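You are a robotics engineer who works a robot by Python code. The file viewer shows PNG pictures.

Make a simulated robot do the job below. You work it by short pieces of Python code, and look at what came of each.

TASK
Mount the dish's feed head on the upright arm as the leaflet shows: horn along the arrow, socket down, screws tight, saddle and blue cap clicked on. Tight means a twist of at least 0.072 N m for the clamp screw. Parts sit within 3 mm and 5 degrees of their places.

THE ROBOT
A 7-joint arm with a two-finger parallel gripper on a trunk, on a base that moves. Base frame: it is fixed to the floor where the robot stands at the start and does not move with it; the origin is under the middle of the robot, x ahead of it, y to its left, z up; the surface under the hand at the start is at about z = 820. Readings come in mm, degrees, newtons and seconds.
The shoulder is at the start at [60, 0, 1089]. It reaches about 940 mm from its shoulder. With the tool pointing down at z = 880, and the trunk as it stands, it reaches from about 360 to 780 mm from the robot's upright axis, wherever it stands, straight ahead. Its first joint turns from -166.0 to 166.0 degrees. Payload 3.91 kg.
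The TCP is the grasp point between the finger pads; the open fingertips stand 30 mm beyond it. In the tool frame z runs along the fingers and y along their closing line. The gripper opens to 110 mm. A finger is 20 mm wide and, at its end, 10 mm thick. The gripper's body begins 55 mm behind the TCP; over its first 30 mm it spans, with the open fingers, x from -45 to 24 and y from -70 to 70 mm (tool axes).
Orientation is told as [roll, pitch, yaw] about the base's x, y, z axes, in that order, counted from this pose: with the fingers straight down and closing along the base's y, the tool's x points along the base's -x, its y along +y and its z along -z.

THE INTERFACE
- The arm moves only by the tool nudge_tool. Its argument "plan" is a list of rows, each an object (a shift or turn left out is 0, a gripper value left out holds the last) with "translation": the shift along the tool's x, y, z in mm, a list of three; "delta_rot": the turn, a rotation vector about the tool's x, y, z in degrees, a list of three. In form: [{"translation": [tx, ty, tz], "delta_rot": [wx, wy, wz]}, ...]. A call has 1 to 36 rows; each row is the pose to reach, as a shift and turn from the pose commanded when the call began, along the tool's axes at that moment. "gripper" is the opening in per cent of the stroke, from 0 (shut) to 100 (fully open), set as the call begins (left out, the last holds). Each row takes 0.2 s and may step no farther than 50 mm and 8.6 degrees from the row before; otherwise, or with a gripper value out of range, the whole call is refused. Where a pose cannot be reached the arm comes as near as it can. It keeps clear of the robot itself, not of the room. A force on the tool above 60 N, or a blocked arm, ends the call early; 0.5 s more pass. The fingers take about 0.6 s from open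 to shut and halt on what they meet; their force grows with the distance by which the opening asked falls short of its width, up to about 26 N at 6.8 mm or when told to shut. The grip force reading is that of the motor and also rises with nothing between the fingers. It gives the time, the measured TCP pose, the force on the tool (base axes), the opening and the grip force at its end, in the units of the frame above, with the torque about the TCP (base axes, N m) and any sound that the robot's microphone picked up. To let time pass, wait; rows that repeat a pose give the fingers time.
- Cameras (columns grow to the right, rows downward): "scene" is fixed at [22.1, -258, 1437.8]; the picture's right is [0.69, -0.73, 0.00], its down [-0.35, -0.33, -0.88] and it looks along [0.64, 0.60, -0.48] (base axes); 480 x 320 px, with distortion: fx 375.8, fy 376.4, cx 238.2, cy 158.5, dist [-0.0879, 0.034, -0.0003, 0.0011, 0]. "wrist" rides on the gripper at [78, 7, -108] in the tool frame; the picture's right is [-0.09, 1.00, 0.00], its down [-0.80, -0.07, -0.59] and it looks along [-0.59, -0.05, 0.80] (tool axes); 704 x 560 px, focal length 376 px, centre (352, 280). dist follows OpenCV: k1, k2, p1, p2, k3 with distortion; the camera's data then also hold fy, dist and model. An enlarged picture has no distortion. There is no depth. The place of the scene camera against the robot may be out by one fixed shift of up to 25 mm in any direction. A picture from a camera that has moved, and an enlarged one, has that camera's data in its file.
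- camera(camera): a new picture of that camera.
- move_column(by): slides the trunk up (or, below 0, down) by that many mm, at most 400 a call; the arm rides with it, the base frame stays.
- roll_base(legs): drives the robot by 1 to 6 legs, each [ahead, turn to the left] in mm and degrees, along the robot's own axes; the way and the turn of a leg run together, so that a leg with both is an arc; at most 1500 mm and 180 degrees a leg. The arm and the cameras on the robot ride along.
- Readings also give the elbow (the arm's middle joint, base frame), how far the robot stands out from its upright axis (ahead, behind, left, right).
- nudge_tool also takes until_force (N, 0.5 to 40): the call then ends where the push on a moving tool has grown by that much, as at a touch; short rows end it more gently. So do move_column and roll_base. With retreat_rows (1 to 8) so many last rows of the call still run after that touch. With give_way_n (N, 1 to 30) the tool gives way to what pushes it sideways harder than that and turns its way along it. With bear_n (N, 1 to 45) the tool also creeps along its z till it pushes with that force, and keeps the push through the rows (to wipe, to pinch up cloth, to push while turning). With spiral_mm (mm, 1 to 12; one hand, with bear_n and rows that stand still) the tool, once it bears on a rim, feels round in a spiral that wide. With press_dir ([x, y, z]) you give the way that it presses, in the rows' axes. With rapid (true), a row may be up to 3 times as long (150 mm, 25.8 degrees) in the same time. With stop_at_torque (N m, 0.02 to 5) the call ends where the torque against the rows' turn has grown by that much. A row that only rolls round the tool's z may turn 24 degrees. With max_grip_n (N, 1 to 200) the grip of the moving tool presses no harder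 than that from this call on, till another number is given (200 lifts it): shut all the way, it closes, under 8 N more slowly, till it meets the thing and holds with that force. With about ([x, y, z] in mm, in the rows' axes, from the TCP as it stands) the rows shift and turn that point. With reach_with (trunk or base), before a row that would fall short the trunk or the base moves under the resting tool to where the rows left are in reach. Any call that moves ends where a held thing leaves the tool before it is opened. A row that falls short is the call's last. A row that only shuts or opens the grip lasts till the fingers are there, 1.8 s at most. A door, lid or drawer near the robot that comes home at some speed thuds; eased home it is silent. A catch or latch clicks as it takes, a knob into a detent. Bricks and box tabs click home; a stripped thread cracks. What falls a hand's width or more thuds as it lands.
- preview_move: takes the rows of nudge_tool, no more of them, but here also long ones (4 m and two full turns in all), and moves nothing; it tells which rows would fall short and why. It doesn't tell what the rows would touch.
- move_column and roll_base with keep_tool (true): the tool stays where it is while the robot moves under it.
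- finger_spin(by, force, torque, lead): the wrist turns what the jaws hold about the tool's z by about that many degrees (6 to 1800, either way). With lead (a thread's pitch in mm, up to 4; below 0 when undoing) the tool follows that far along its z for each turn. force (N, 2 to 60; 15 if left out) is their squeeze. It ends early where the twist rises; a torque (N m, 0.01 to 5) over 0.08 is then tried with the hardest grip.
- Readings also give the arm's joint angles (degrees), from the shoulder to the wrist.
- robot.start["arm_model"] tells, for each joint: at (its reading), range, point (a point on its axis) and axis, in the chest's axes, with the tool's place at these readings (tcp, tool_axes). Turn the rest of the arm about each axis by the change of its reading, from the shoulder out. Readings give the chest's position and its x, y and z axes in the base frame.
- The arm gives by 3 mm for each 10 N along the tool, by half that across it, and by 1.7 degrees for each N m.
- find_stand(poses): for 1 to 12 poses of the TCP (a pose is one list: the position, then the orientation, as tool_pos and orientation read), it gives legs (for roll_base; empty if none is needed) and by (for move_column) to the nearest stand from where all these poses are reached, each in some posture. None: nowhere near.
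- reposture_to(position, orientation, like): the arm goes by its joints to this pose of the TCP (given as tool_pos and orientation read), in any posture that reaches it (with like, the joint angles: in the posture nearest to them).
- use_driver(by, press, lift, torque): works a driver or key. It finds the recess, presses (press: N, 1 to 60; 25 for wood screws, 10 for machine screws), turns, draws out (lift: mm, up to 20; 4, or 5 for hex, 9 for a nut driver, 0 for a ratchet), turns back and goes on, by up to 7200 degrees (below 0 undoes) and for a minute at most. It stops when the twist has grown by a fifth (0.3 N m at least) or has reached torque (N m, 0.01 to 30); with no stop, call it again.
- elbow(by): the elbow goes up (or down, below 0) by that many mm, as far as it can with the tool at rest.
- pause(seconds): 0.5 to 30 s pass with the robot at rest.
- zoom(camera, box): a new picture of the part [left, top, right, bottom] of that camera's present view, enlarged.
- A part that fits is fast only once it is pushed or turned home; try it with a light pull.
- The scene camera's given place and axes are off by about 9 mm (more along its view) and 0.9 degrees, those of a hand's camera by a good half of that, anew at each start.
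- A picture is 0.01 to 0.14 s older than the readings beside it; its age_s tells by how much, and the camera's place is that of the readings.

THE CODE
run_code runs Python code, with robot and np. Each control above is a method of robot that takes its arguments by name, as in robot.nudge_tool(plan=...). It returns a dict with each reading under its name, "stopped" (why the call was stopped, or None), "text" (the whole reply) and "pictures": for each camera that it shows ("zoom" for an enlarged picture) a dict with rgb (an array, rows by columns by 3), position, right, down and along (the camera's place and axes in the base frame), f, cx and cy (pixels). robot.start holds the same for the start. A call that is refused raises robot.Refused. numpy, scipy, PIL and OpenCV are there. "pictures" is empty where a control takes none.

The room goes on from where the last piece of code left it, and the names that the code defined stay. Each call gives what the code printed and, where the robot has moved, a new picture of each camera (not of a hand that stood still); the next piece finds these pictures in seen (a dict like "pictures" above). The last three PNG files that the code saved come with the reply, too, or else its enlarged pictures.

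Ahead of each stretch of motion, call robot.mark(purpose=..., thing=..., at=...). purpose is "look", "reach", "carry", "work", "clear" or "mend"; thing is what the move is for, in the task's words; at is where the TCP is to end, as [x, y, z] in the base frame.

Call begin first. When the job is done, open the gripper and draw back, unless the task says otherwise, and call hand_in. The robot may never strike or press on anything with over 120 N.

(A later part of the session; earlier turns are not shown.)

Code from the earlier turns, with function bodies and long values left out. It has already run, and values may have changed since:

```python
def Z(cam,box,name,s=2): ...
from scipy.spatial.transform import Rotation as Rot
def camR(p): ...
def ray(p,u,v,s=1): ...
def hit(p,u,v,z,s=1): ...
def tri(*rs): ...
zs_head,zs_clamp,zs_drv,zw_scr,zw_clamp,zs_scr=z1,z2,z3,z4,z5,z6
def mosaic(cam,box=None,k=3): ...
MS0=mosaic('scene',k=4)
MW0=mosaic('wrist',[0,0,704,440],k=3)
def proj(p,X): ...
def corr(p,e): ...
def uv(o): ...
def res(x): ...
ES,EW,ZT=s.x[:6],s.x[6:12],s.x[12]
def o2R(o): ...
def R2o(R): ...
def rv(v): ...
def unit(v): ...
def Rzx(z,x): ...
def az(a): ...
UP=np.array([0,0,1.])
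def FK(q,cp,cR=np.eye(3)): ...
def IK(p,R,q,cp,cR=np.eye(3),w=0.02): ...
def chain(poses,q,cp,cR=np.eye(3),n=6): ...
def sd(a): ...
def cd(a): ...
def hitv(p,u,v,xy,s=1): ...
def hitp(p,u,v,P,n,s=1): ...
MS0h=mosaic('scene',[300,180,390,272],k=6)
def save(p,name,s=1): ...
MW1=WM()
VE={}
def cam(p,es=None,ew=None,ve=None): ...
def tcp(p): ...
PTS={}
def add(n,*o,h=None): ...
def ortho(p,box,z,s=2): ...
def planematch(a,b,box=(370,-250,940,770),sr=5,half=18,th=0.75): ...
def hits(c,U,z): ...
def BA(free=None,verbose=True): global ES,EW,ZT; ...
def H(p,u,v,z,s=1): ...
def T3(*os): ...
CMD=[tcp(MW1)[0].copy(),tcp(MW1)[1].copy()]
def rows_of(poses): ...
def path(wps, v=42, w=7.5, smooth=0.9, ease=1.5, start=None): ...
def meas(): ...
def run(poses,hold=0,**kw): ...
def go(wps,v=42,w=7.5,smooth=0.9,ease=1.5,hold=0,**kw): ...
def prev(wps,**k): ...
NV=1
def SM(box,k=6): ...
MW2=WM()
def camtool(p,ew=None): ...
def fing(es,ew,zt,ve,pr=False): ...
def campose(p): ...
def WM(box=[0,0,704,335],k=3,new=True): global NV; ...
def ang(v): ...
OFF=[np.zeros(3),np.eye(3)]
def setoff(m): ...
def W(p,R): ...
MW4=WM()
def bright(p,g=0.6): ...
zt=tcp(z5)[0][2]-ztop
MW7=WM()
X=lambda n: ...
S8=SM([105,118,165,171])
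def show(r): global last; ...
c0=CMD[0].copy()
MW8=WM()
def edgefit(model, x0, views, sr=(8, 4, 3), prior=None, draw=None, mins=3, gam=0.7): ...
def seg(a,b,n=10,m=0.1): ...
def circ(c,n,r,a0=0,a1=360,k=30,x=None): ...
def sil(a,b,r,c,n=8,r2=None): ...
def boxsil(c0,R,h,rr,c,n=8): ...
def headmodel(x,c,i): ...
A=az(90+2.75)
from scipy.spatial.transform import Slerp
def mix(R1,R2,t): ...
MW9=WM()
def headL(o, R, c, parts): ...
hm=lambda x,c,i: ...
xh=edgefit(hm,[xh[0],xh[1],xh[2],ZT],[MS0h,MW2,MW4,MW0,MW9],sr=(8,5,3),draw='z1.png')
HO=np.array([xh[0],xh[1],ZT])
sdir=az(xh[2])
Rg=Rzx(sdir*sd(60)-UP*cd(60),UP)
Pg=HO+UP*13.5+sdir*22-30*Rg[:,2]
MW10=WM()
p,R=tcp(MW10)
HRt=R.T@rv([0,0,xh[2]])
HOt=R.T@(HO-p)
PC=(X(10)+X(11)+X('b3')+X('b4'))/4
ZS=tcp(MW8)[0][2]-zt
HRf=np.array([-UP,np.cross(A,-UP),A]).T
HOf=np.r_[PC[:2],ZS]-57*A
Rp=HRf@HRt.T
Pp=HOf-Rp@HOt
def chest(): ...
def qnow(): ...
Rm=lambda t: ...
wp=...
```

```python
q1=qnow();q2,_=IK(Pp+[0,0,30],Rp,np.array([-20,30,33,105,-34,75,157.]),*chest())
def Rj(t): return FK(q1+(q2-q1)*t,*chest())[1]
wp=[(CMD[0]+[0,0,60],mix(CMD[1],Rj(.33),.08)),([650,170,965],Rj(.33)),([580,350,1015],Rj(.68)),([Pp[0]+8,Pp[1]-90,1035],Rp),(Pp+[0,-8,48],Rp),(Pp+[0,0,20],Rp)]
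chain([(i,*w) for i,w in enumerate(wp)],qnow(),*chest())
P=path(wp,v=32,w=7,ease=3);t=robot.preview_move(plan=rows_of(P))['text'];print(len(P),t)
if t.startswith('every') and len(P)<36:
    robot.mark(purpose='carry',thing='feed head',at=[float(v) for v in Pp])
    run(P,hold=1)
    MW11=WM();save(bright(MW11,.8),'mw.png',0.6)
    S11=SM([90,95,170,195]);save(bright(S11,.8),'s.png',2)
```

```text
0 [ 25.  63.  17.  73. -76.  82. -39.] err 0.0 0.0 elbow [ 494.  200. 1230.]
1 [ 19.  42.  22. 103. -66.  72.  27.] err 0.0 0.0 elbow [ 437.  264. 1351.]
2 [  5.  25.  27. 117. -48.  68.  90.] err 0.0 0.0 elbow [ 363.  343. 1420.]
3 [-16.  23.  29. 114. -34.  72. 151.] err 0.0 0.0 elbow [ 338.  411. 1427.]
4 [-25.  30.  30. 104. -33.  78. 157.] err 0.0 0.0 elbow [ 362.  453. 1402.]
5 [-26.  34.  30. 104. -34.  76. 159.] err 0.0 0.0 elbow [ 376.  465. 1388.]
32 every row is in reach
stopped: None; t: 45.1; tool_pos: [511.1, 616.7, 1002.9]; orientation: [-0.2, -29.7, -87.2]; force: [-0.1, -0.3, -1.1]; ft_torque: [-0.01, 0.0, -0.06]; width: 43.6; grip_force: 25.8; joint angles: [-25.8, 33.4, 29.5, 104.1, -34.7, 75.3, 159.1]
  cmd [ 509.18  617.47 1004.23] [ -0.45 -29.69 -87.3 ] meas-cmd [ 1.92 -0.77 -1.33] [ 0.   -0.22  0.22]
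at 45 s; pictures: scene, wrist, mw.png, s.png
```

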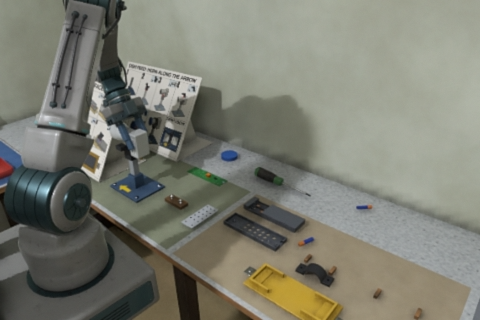

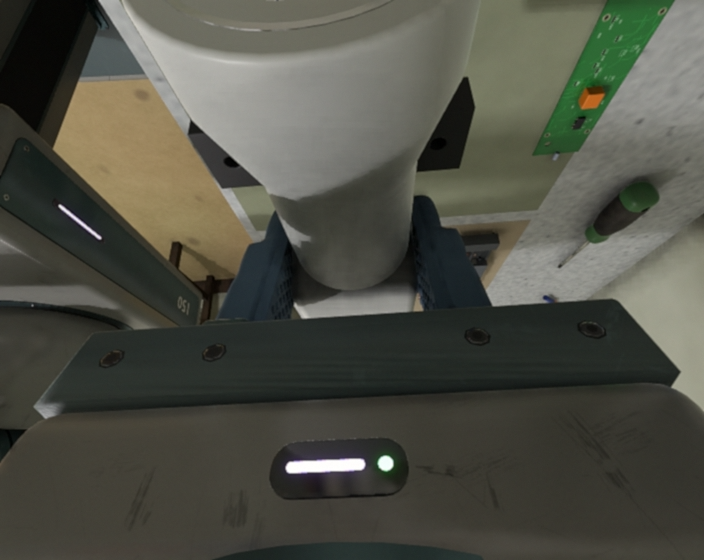

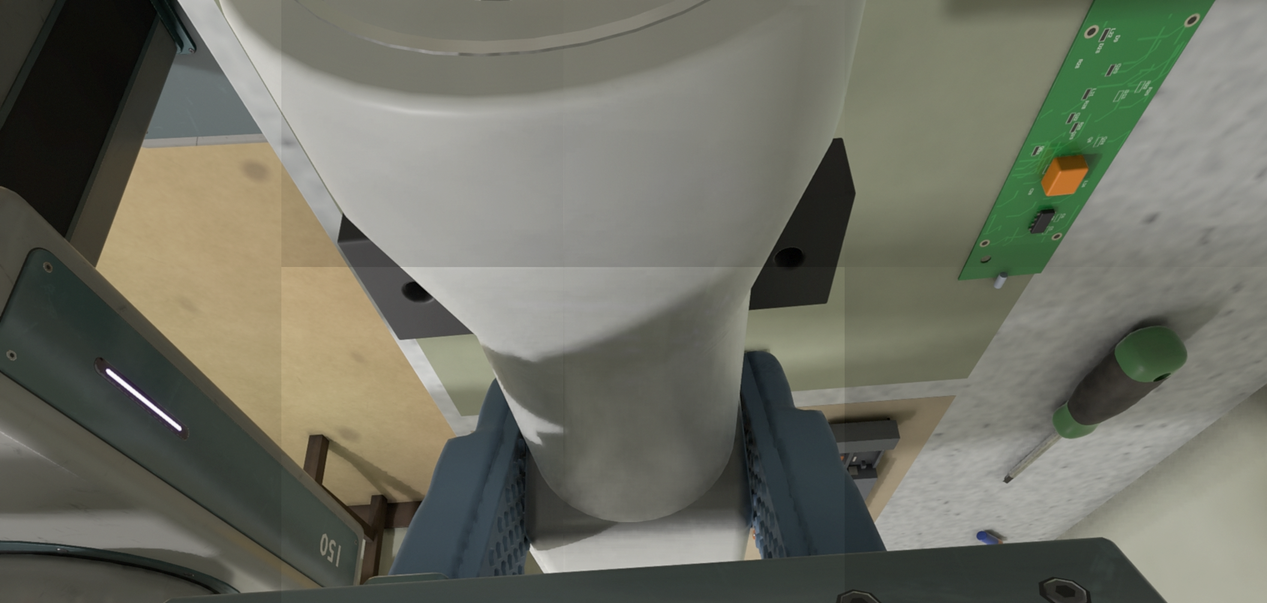

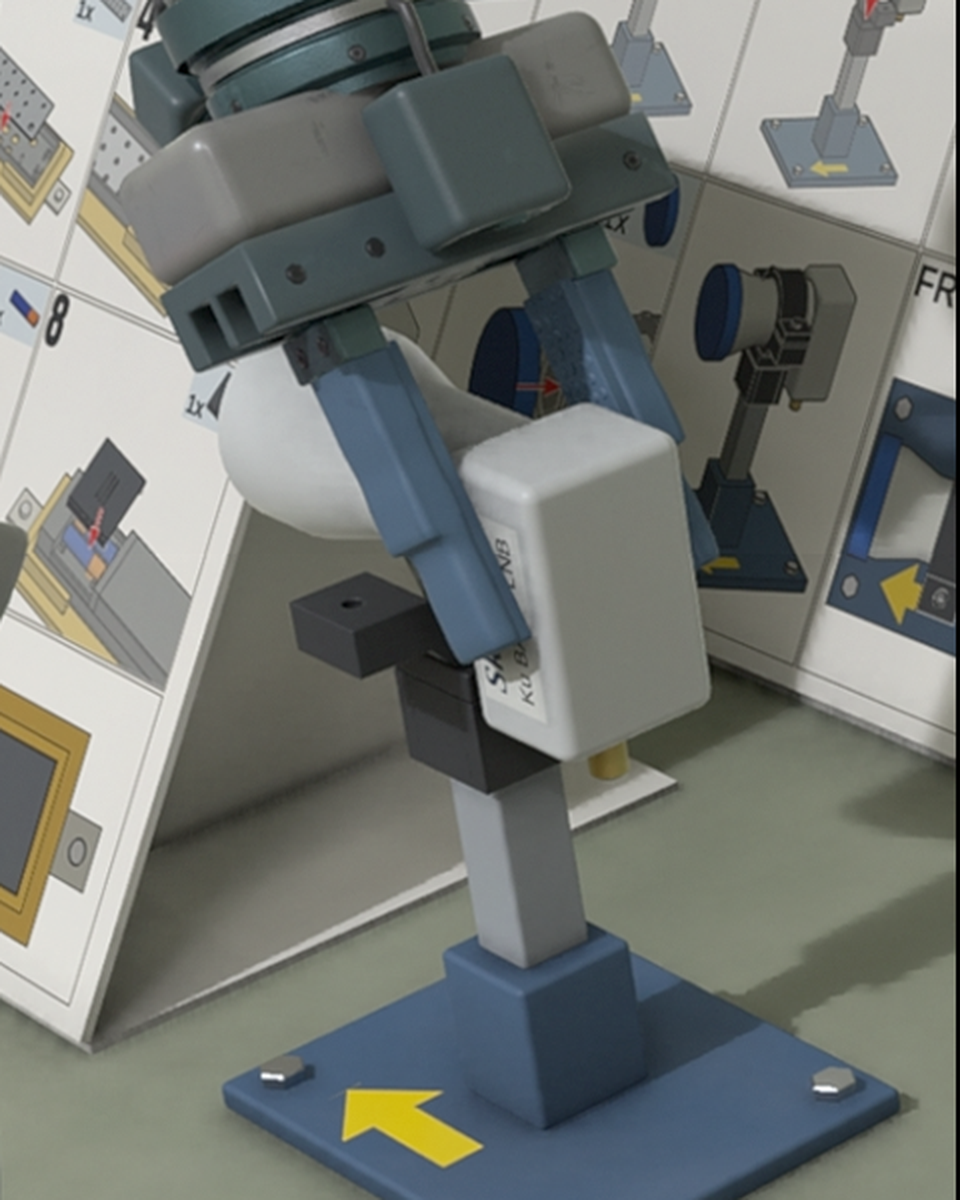

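```python
add('SA',(S11,351,603,2),(MW11,417.5,291,.6),(MW8,922,520,.9));add('SB',(MW11,789.5,257.5,.6),(S8,403,234,2))
add('SC1',(S11,354,632,2),(MW11,398,340,.6),(MW8,783,446,.9));add('SC2',(MW11,828,303,.6),(S8,463,238,2))
add('gm',(MW11,968,378,.6));add('tm',(MW11,956,396,.6));add('tip',(MW11,1005,482,.6))
add('pc1',(MW11,1091,31.5,.6),(MW1,1228,686));add('pc2',(MW11,1191.5,20.5,.6),(MW1,1232,744.5));add('pc3',(MW11,985,243,.6),(MW1,1026.5,713),(MW7,552,842,.9));add('pc4',(MW11,1057,236.5,.6),(MW1,1037.5,770))
BA(free=[NV],verbose=False);print(planematch(MS0,MW11),planematch(MW4,MW11),planematch(MW1,MW11));BA(verbose=False);print(ES,EW,ZT,VE[NV])
for n in('SA','SB','SC1','SC2'):print(n,X(n),PTS[n]['r'])
PC=(X(10)+X(11)+X('b3')+X('b4'))/4;print(PC,(X('SA')+X('SB'))/2,ang(X('SC2')-X('SC1')))
p,R=tcp(MW11);o=p+R@HOt;Rh=R@HRt;print('by grasp',o+Rh[:,2]*57,np.degrees(Rot.from_matrix(Rh@HRf.T).as_rotvec()))
def hm2(parts): return lambda x,c,i: headL(x[:3]-57*(rv(x[3:6])@HRf)[:,2],rv(x[3:6])@HRf,c,parts[i])
x=edgefit(hm2(['bhs','nr']),np.r_[o+Rh[:,2]*57,np.degrees(Rot.from_matrix(Rh@HRf.T).as_rotvec())],[S11,MW11],sr=(10,5,3),draw='z1.png',prior=[2,2,2,.5,.5,.5])
```

```text
81 36 40
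[ -8.44   0.41 -13.6    0.41   0.03   0.95] [-0.12  5.94 -2.89  0.12 -0.23  0.05] 819.0033163123242 [-0.03  0.14 -0.61 -0.01  0.06 -0.07]
SA [474.17 643.99 977.49] [0.5, 0.3, 0.4]
SB [540.69 647.3  977.41] [0.3, 0.5]
SC1 [466.1  630.74 977.44] [1.4, 0.4, 0.8]
SC2 [550.1  634.84 977.24] [0.3, 0.5]
[507.46 645.82 830.05] [507.43 645.64 977.45] 2.7907633470701736
by grasp [510.37 645.34 995.78] [ 0.15 -0.09  0.27]
fit [510.51 645.62 995.76   0.14  -0.33   0.28] median px 0.47 n [62, 18]
at 45 s; pictures: z1.png
```

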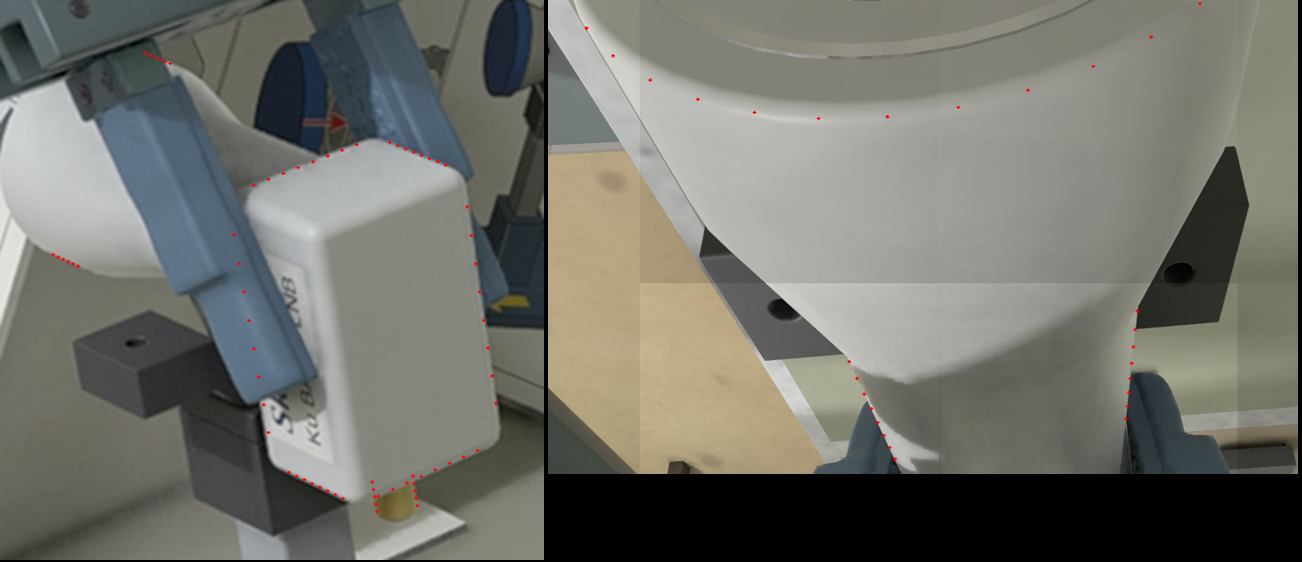

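```python
ZS=(X('SA')[2]+X('SB')[2])/2;CEN=np.r_[(PC[:2]+(X('SA')+X('SB'))[:2]/2)/2,ZS]
D=rv([-0.14,0.2,-0.28]);pt=np.array([510.44,645.5,995.77])
c=CEN+D@(tcp(MW11)[0]-pt)-(tcp(MW11)[0]-CMD[0]);Rv=D@CMD[1];print(c-CMD[0])
go([(c+[0,0,11],Rv),(c+[0,0,-2.5],Rv)],v=3,smooth=0.4,until_force=3)
MW12=WM();S12=SM([90,110,170,195])
print(planematch(MS0,MW12),planematch(MW11,MW12));BA(free=[NV])
p,R=tcp(MW12);o=p+R@HOt;Rh=R@HRt;print('by grasp',o+Rh[:,2]*57-CEN,np.degrees(Rot.from_matrix(Rh@HRf.T).as_rotvec()))
x=edgefit(hm2(['bhs','nr']),np.r_[o+Rh[:,2]*57,np.degrees(Rot.from_matrix(Rh@HRf.T).as_rotvec())],[S12,MW12],sr=(10,5,3),draw='z1.png',prior=[2,2,2,.5,.5,.5]);print(x[:3]-CEN)
```

```text
[ -3.11   0.24 -18.26]
stopped: stopped in row 9: the force on the tool changed by as much as was asked; the commanded pose now lies on the row's line, as far along as the tool got; t: 47.4; tool_pos: [507.3, 619.4, 985.8]; orientation: [-0.2, -29.6, -87.6]; force: [3.5, -0.5, -1.6]; ft_torque: [-0.03, -0.04, -0.06]; width: 43.6; grip_force: 25.9; joint angles: [-27.0, 34.9, 28.7, 104.7, -35.0, 73.7, 161.1]
  cmd [507.3 619.4 985.8] [ -0.2 -29.6 -87.6] meas-cmd [0. 0. 0.] [0. 0. 0.]
74 120
('S', 11) 74 median 0.08; (10, 11) 120 median 0.05; 
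ES [ -8.44   0.41 -13.6    0.41   0.03   0.95] EW [-0.12  5.94 -2.89  0.12 -0.23  0.05] ZT 819.0
{11: array([ 0.63, -0.19, -0.46,  0.06,  0.04, -0.05])}
by grasp [-0.81  2.61  1.96] [ 0.13 -0.17 -0.31]
fit [506.78 648.75 979.49   0.17  -0.54  -0.36] median px 0.3 n [63, 19]
[-0.67  3.02  2.04]
at 47 s; pictures: scene, wrist, z1.png
```

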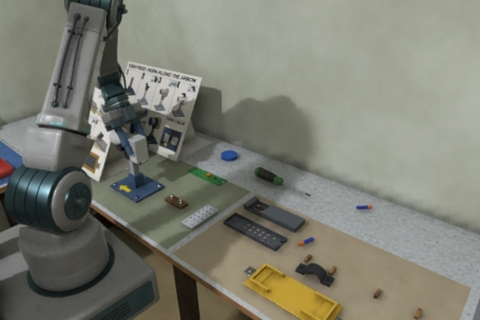

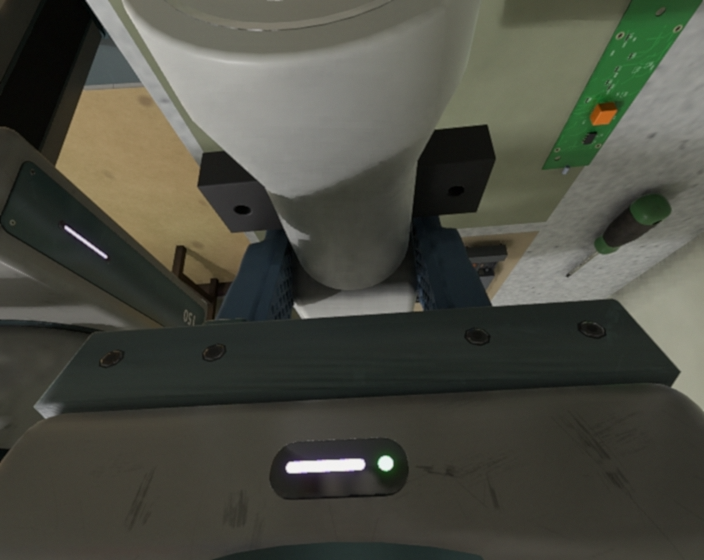

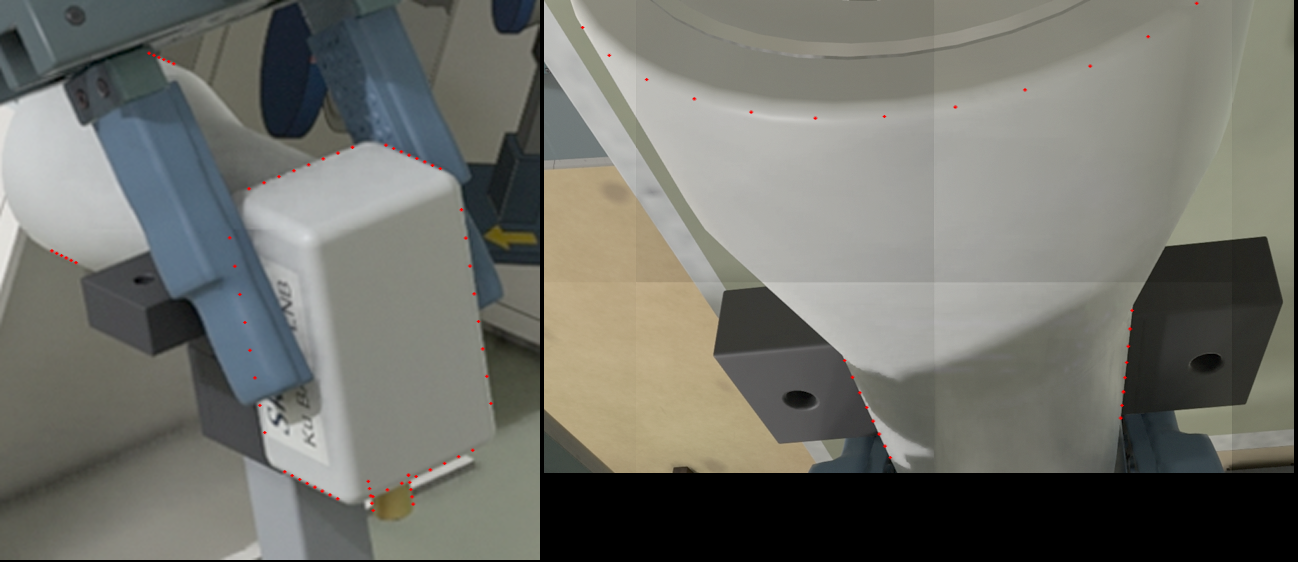

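```python
c=CMD[0]+[0.8,-2.5,0]
run([(c+[0,1.2,0],CMD[1]),(c+[0,0,-0.3],CMD[1]),(c+[0,0,-1.2],CMD[1]),(c+[0,0,-2.2],CMD[1])],hold=2)
def headcheck():
    global MW13,S13
    MW13=WM();S13=SM([90,110,170,195])
    planematch(MS0,MW13),planematch(MW11,MW13);BA(free=[NV],verbose=False)
    p,R=tcp(MW13);o=p+R@HOt;Rh=R@HRt;print('by grasp',o+Rh[:,2]*57-CEN,np.degrees(Rot.from_matrix(Rh@HRf.T).as_rotvec()))
    x=edgefit(hm2(['bhs','nr']),np.r_[o+Rh[:,2]*57,np.degrees(Rot.from_matrix(Rh@HRf.T).as_rotvec())],[S13,MW13],sr=(10,5,3),prior=[2,2,2,.5,.5,.5]);print(x[:3]-CEN)
headcheck()
```

```text
stopped: None; t: 48.7; tool_pos: [506.3, 617.0, 984.8]; orientation: [-0.1, -29.4, -87.7]; force: [2.4, 0.3, 2.2]; mean force: [3.04, 1.57, 2.53]; ft_torque: [0.0, -0.01, -0.08]; width: 43.6; grip_force: 26.5; joint angles: [-26.6, 34.7, 28.6, 105.1, -35.1, 73.2, 161.0]
  cmd [508.1 616.9 983.6] [ -0.2 -29.6 -87.6] meas-cmd [-1.8  0.1  1.2] [ 0.2  -0.08 -0.05]
by grasp [-0.34 -0.16  1.01] [ 0.28 -0.16 -0.32]
fit [507.26 645.9  978.53   0.26  -0.38  -0.33] median px 0.34 n [63, 19]
[-0.18  0.17  1.08]
at 49 s; pictures: scene, wrist, 212_zoom.png, 213_zoom.png, 214_zoom.png
```

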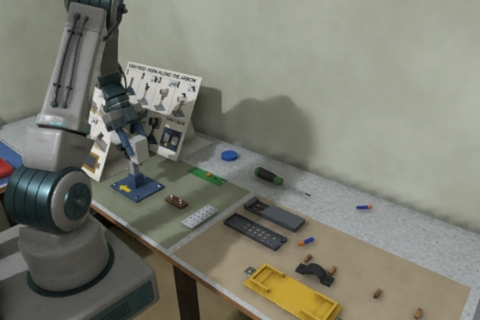

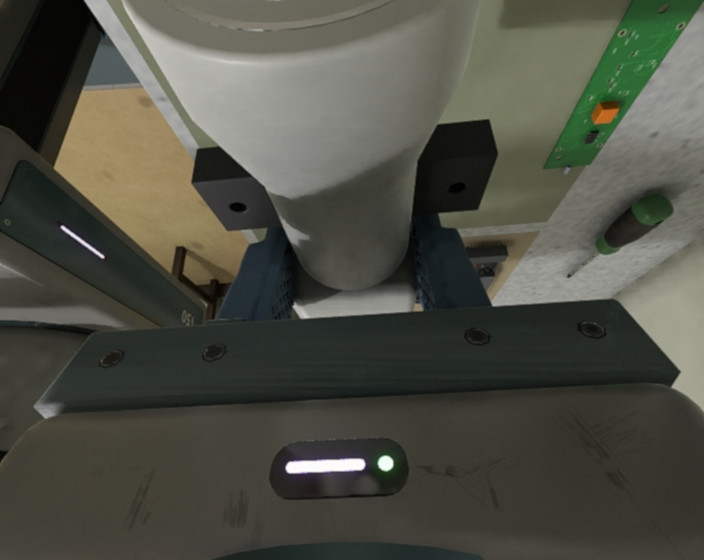

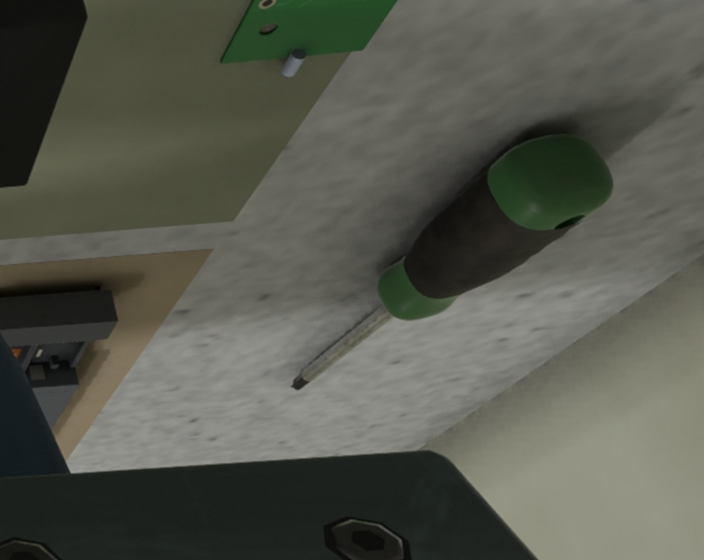

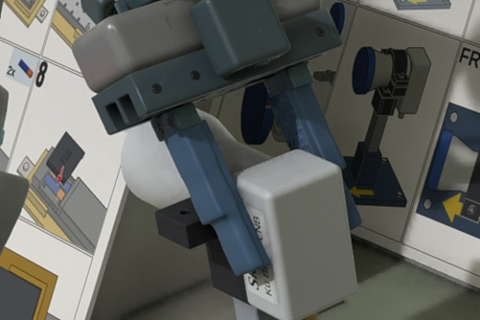

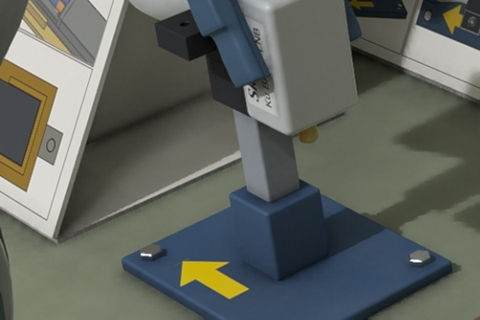

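```python
robot.mark(purpose='clear',thing='feed head',at=[507,617,1060])
run([(CMD[0]+[0.6,0.2,0.3],CMD[1])],gripper=50,hold=3)
S14=SM([90,115,170,168]);MW14=WM([117,0,586,335],3);planematch(MS0,MW14);planematch(MW13,MW14);BA(free=[NV],verbose=False)
x=edgefit(hm2(['bhs','nr']),np.r_[CEN+[0,0,1],0,0,0],[S14,MW14],sr=(10,5,3),prior=[3,3,3,3,3,3],draw='z1.png');print(x[:3]-CEN)
```

```text
stopped: None; t: 50.1; tool_pos: [506.5, 616.1, 984.8]; orientation: [-0.1, -29.5, -87.7]; force: [0.1, 0.8, -0.8]; mean force: [-0.02, -0.18, 0.1]; ft_torque: [0.02, 0.02, 0.0]; width: 54.8; grip_force: 0.0; joint angles: [-26.6, 34.8, 28.5, 105.2, -35.1, 73.1, 160.9]
  cmd [508.7 617.1 983.9] [ -0.2 -29.6 -87.6] meas-cmd [-2.2 -1.   0.9] [ 0.1  -0.08 -0.05]
fit [507.   645.24 978.62  -0.49  -0.08  -0.84] median px 0.29 n [66, 6]
[-0.44 -0.49  1.18]
at 50 s; pictures: scene, wrist, z1.png
```

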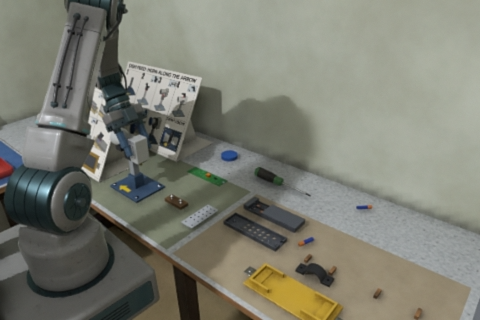

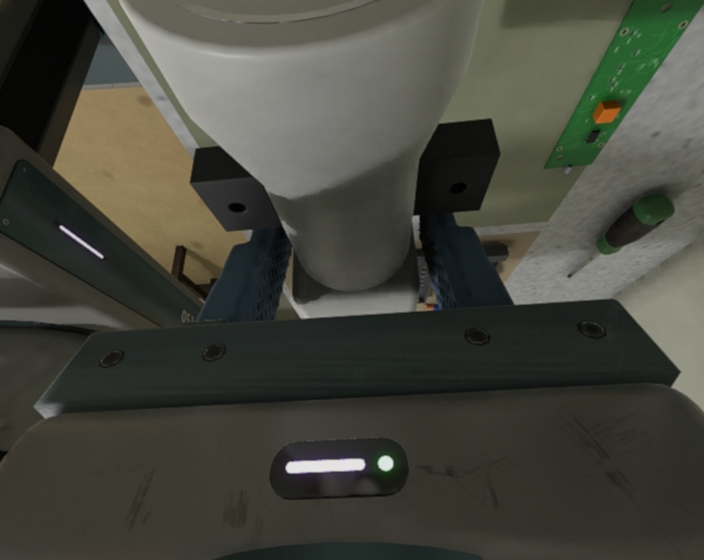

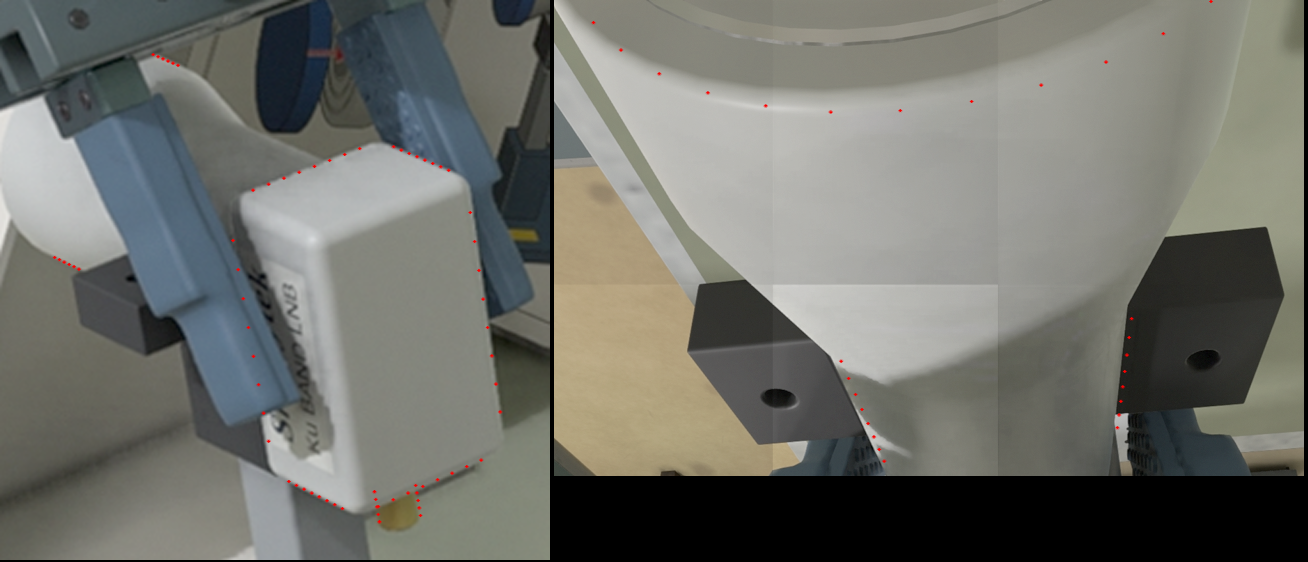

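```python
CL=(X(2)+X(3))/2;cyaw=ang(X(2)-X(3))-90;print(CL,cyaw)
OFF[0]=np.array([0,0,-1.]);OFF[1]=np.eye(3)
Rc=o2R([0,0,cyaw])
robot.mark(purpose='reach',thing='clamp',at=[float(CL[0]),float(CL[1]),850])
go([(CMD[0]+[0,0,80],None),([545,220,990],mix(CMD[1],Rc,.75)),W([CL[0],CL[1],915],Rc),W([CL[0],CL[1],875],Rc)],ease=2.5,hold=1,gripper=92)
MW15=WM();save(bright(MW15,.8),'mw.png',0.9)
print(planematch(MS0,MW15),planematch(MW9,MW15),planematch(MW0,MW15));BA(free=[NV])
```

```text
[561.73  35.63 825.56] 6.6987598005419215
stopped: None; t: 54.6; tool_pos: [560.1, 34.1, 876.1]; orientation: [0.1, 0.3, 6.6]; force: [-0.2, -0.5, -0.1]; ft_torque: [0.0, 0.02, 0.0]; width: 101.6; grip_force: 0.0; joint angles: [58.2, 44.0, 26.4, 105.9, -30.5, 37.6, -20.4]
  cmd [561.73  35.63 876.  ] [0.  0.  6.7] meas-cmd [-1.63 -1.53  0.1 ] [ 0.06  0.31 -0.1 ]
0 0 0

ES [ -8.44   0.41 -13.6    0.41   0.03   0.95] EW [-0.12  5.94 -2.89  0.12 -0.23  0.05] ZT 819.0
{14: array([0., 0., 0., 0., 0., 0.])}
at 55 s; pictures: scene, wrist, mw.png
```

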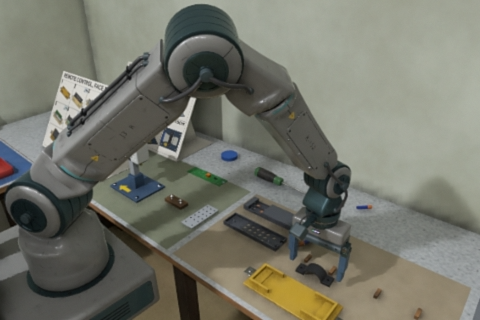

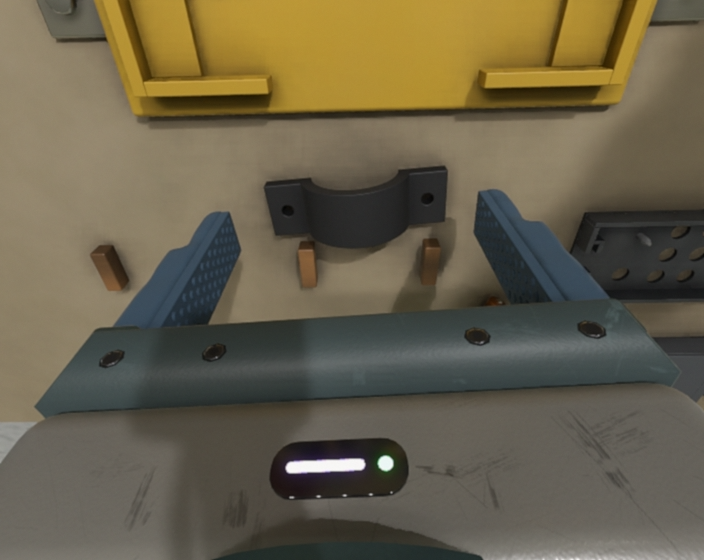

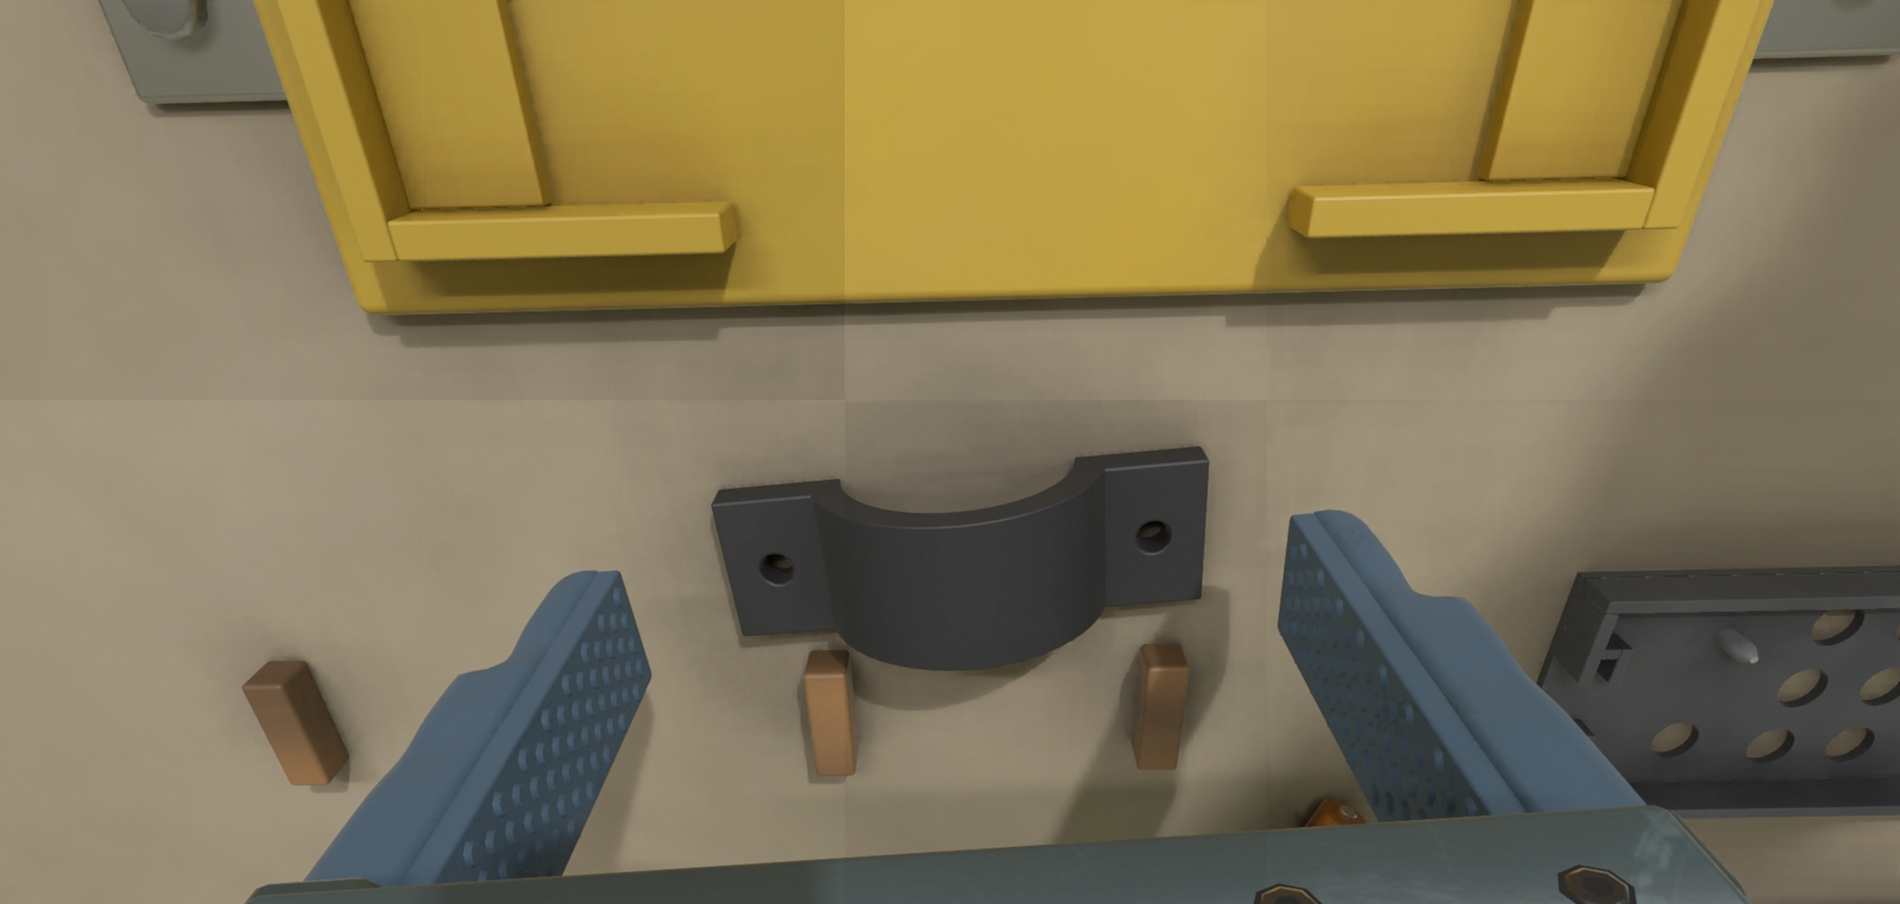

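```python
add(2,(MW15,1153.5,536.5,.9));add(3,(MW15,777,569,.9));add(14,(MW15,719,490,.9));add(15,(MW15,1201,447,.9))
add('c5',(MW15,1208,461,.9),(MW9,1206,315,.6),(zs_clamp,184,349,2));add('c6',(MW15,1201,598,.9),(MW9,1143,358,.6),(zs_clamp,247,270,2));add('c7',(MW15,712,506,.9),(MW9,1005,159,.6),(zs_clamp,590,543,2));add('c8',(MW15,742,636,.9),(MW9,949,194,.6),(zs_clamp,647,458,2))
BA(free=[NV]);setoff(MW15)
for n in(2,3,'c5','c6','c7','c8'):print(n,X(n),PTS[n]['r'])
CL=(X(2)+X(3))/2
p,R=W([CL[0],CL[1],ZT+30],Rc)
go([(p+[0,0,8],R),(p+[0,0,-2],R)],v=4,smooth=0.3,until_force=2)
MW16=WM();save(bright(MW16,.8),'mw.png',0.6);S16=SM([275,235,355,288]);save(bright(S16,.8),'s.png',2)
```

```text
ES [ -8.44   0.41 -13.6    0.41   0.03   0.95] EW [-0.12  5.94 -2.89  0.12 -0.23  0.05] ZT 819.0
{14: array([ 0.31,  0.4 , -0.24,  0.  , -0.  ,  0.02])}
offset [-0.86 -1.69 -0.98] [ 0.03  0.17 -0.16]
2 [557.91  68.36 825.49] [0.4, 0.3, 0.6, 0.4, 0.5]
3 [565.6    2.87 825.61] [0.1, 0.1, 0.2, 0.1]
c5 [544.46  75.33 825.3 ] [0.4, 0.1, 0.6]
c6 [570.07  78.63 824.59] [0.3, 0.1, 0.4]
c7 [554.34  -7.38 825.25] [0.4, 0.5, 0.5]
c8 [579.62  -4.41 824.63] [1.3, 1.2, 0.3]
stopped: None; t: 56.7; tool_pos: [558.9, 35.7, 850.2]; orientation: [0.1, 0.3, 6.5]; force: [-1.7, 0.0, 1.7]; ft_torque: [-0.12, -0.06, -0.03]; width: 101.6; grip_force: 0.1; joint angles: [56.6, 46.5, 24.3, 106.1, -32.0, 34.6, -18.9]
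  cmd [562.62  37.3  847.99] [-0.05 -0.17  6.86] meas-cmd [-3.72 -1.6   2.21] [ 0.09  0.48 -0.36]
at 57 s; pictures: scene, wrist, mw.png, s.png
```

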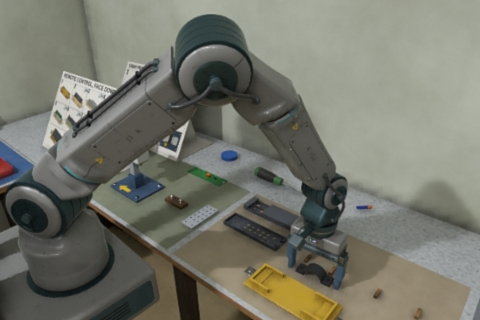

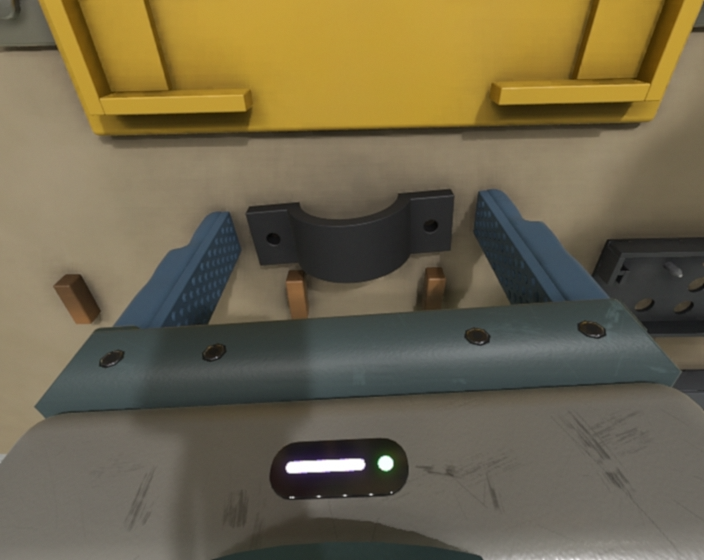

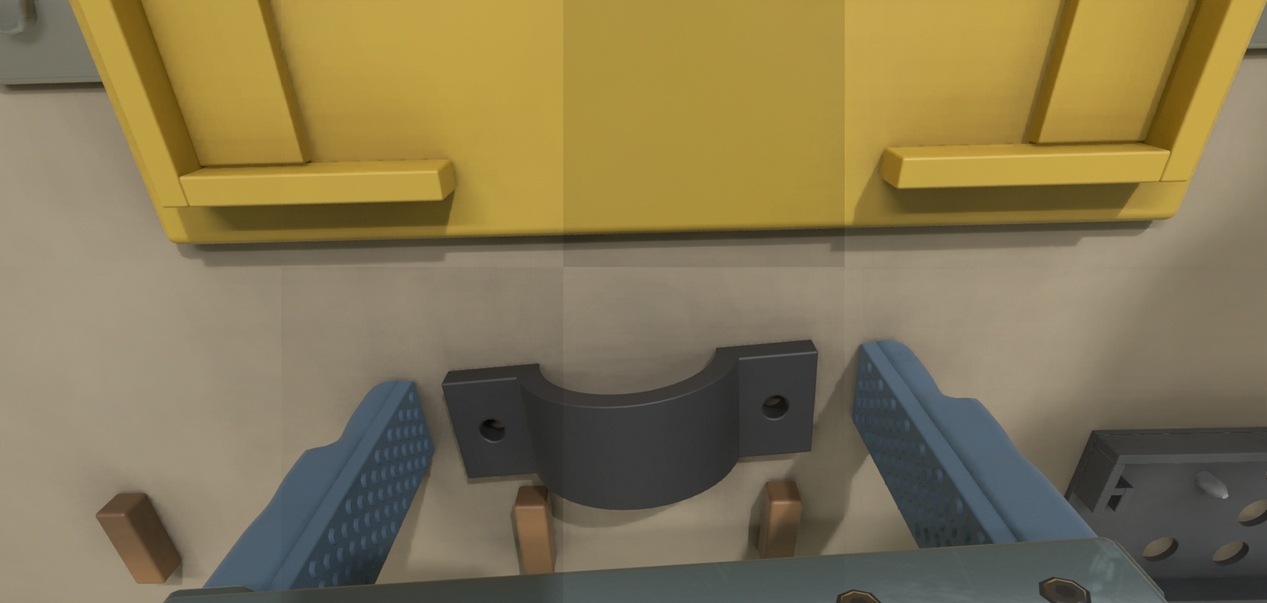

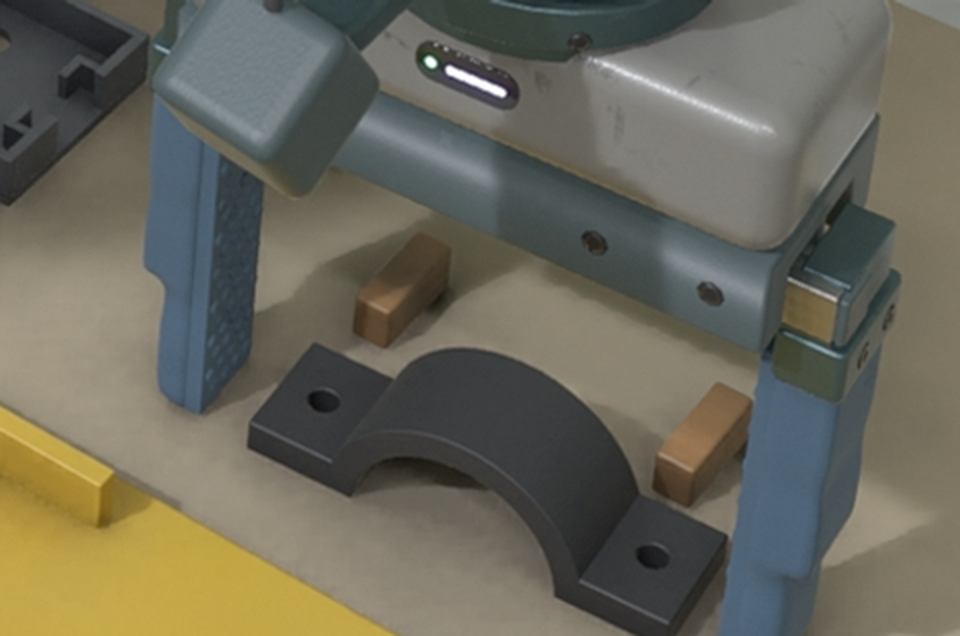

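```python
add(2,(MW16,776,407,.6));add(3,(MW16,492.5,430,.6));add('c5',(MW16,818,352,.6));add('c6',(MW16,811,451,.6));add('c7',(MW16,443,384,.6));add('c8',(MW16,468,478,.6))
BA(free=[NV],verbose=False);print(tcp(MW16)[0]-[0,0,ZT])
run([(CMD[0]+[0.5,0,0.9],CMD[1])],gripper=0,hold=3)
MW17=WM([235,160,470,300],6);save(bright(MW17,.7),'mw.png',1)
```

```text
[560.2   36.35  30.37]
stopped: None; t: 57.6; tool_pos: [559.8, 34.9, 851.9]; orientation: [0.0, 0.4, 6.8]; force: [0.2, 0.0, 0.5]; mean force: [-0.09, -0.08, 0.0]; ft_torque: [-0.03, -0.01, 0.03]; width: 83.4; grip_force: 26.6; joint angles: [56.6, 46.4, 24.3, 106.0, -32.0, 34.7, -19.2]
  cmd [563.12  37.3  848.89] [-0.05 -0.17  6.86] meas-cmd [-3.32 -2.4   3.01] [-0.02  0.57 -0.06]
at 58 s; pictures: scene, wrist, mw.png
```

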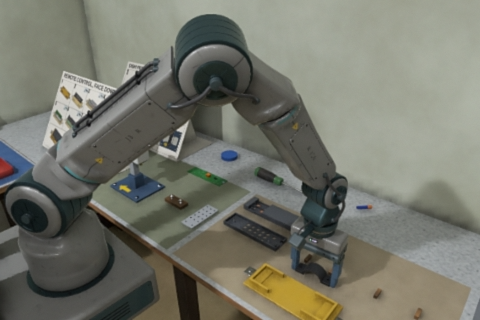

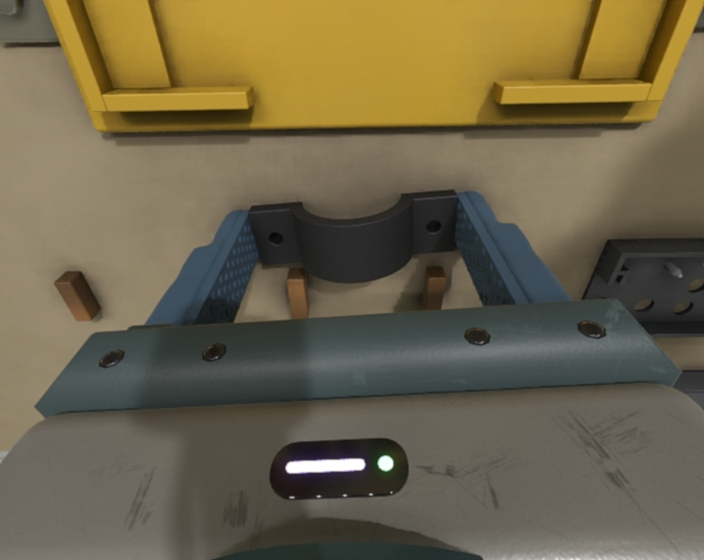

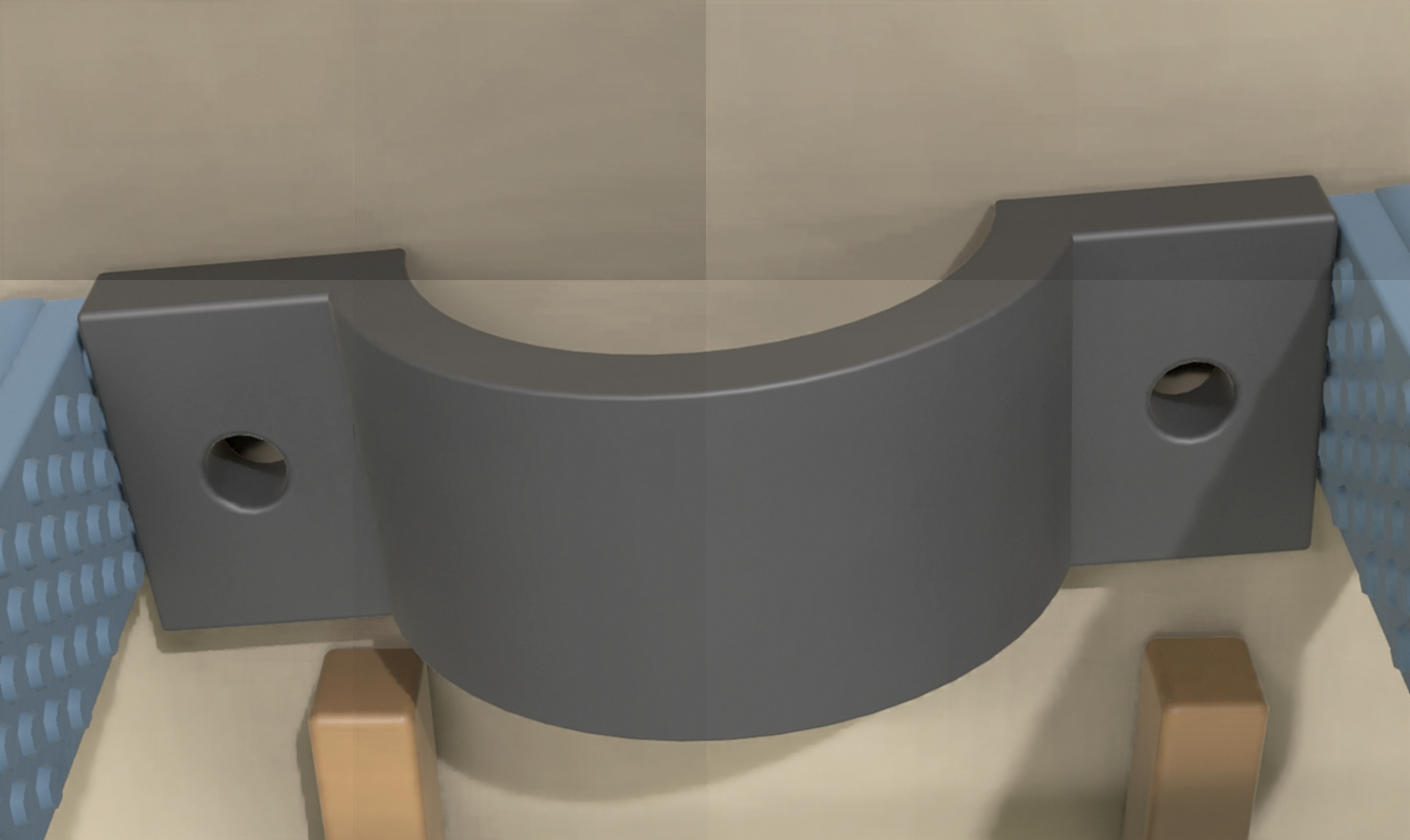

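```python
ct=camtool(MW17)
for z_ in(24,25,26):
    a,b=hit(ct,246,473,z_),hit(ct,1192,401,z_);print(a,b,np.linalg.norm(a-b))
CLt=(hit(ct,246,473,25)+hit(ct,1192,401,25))/2
Rp=o2R([0,0,92.77]);Pp=CEN+[0,0,8]-Rp@CLt;print(Pp)
robot.mark(purpose='carry',thing='clamp',at=[float(v) for v in Pp])
go([(CMD[0]+[0,0,55],None),([535,330,1015],o2R([0,0,55])),(Pp+[4,-75,48],Rp),(Pp+[0,-6,42],Rp),(Pp+[0,0,14],Rp)],v=32,ease=3,hold=1)
MW18=WM();save(bright(MW18,.7),'mw.png',0.9);S18=SM([90,110,170,163]);save(bright(S18,.7),'s.png',2)
```

```text
[ -1.8  -32.95  24.  ] [-2.   32.97 24.  ] 65.91999552625347
[ -2.35 -33.23  25.  ] [-2.56 33.16 25.  ] 66.39817949191458
[ -2.91 -33.52  26.  ] [-3.11 33.36 26.  ] 66.87636345757569
[ 507.53  643.28 1010.45]
stopped: None; t: 63.5; tool_pos: [506.9, 643.9, 1024.3]; orientation: [0.5, -0.1, 92.6]; force: [0.5, -0.3, -1.5]; ft_torque: [0.01, -0.01, 0.01]; width: 83.4; grip_force: 25.6; joint angles: [4.0, 31.3, 58.5, 111.9, -32.1, 55.3, -22.7]
  cmd [ 507.53  643.28 1024.45] [ 0.    0.   92.77] meas-cmd [-0.63  0.62 -0.15] [ 0.08  0.5  -0.17]
at 63 s; pictures: scene, wrist, mw.png, s.png
```

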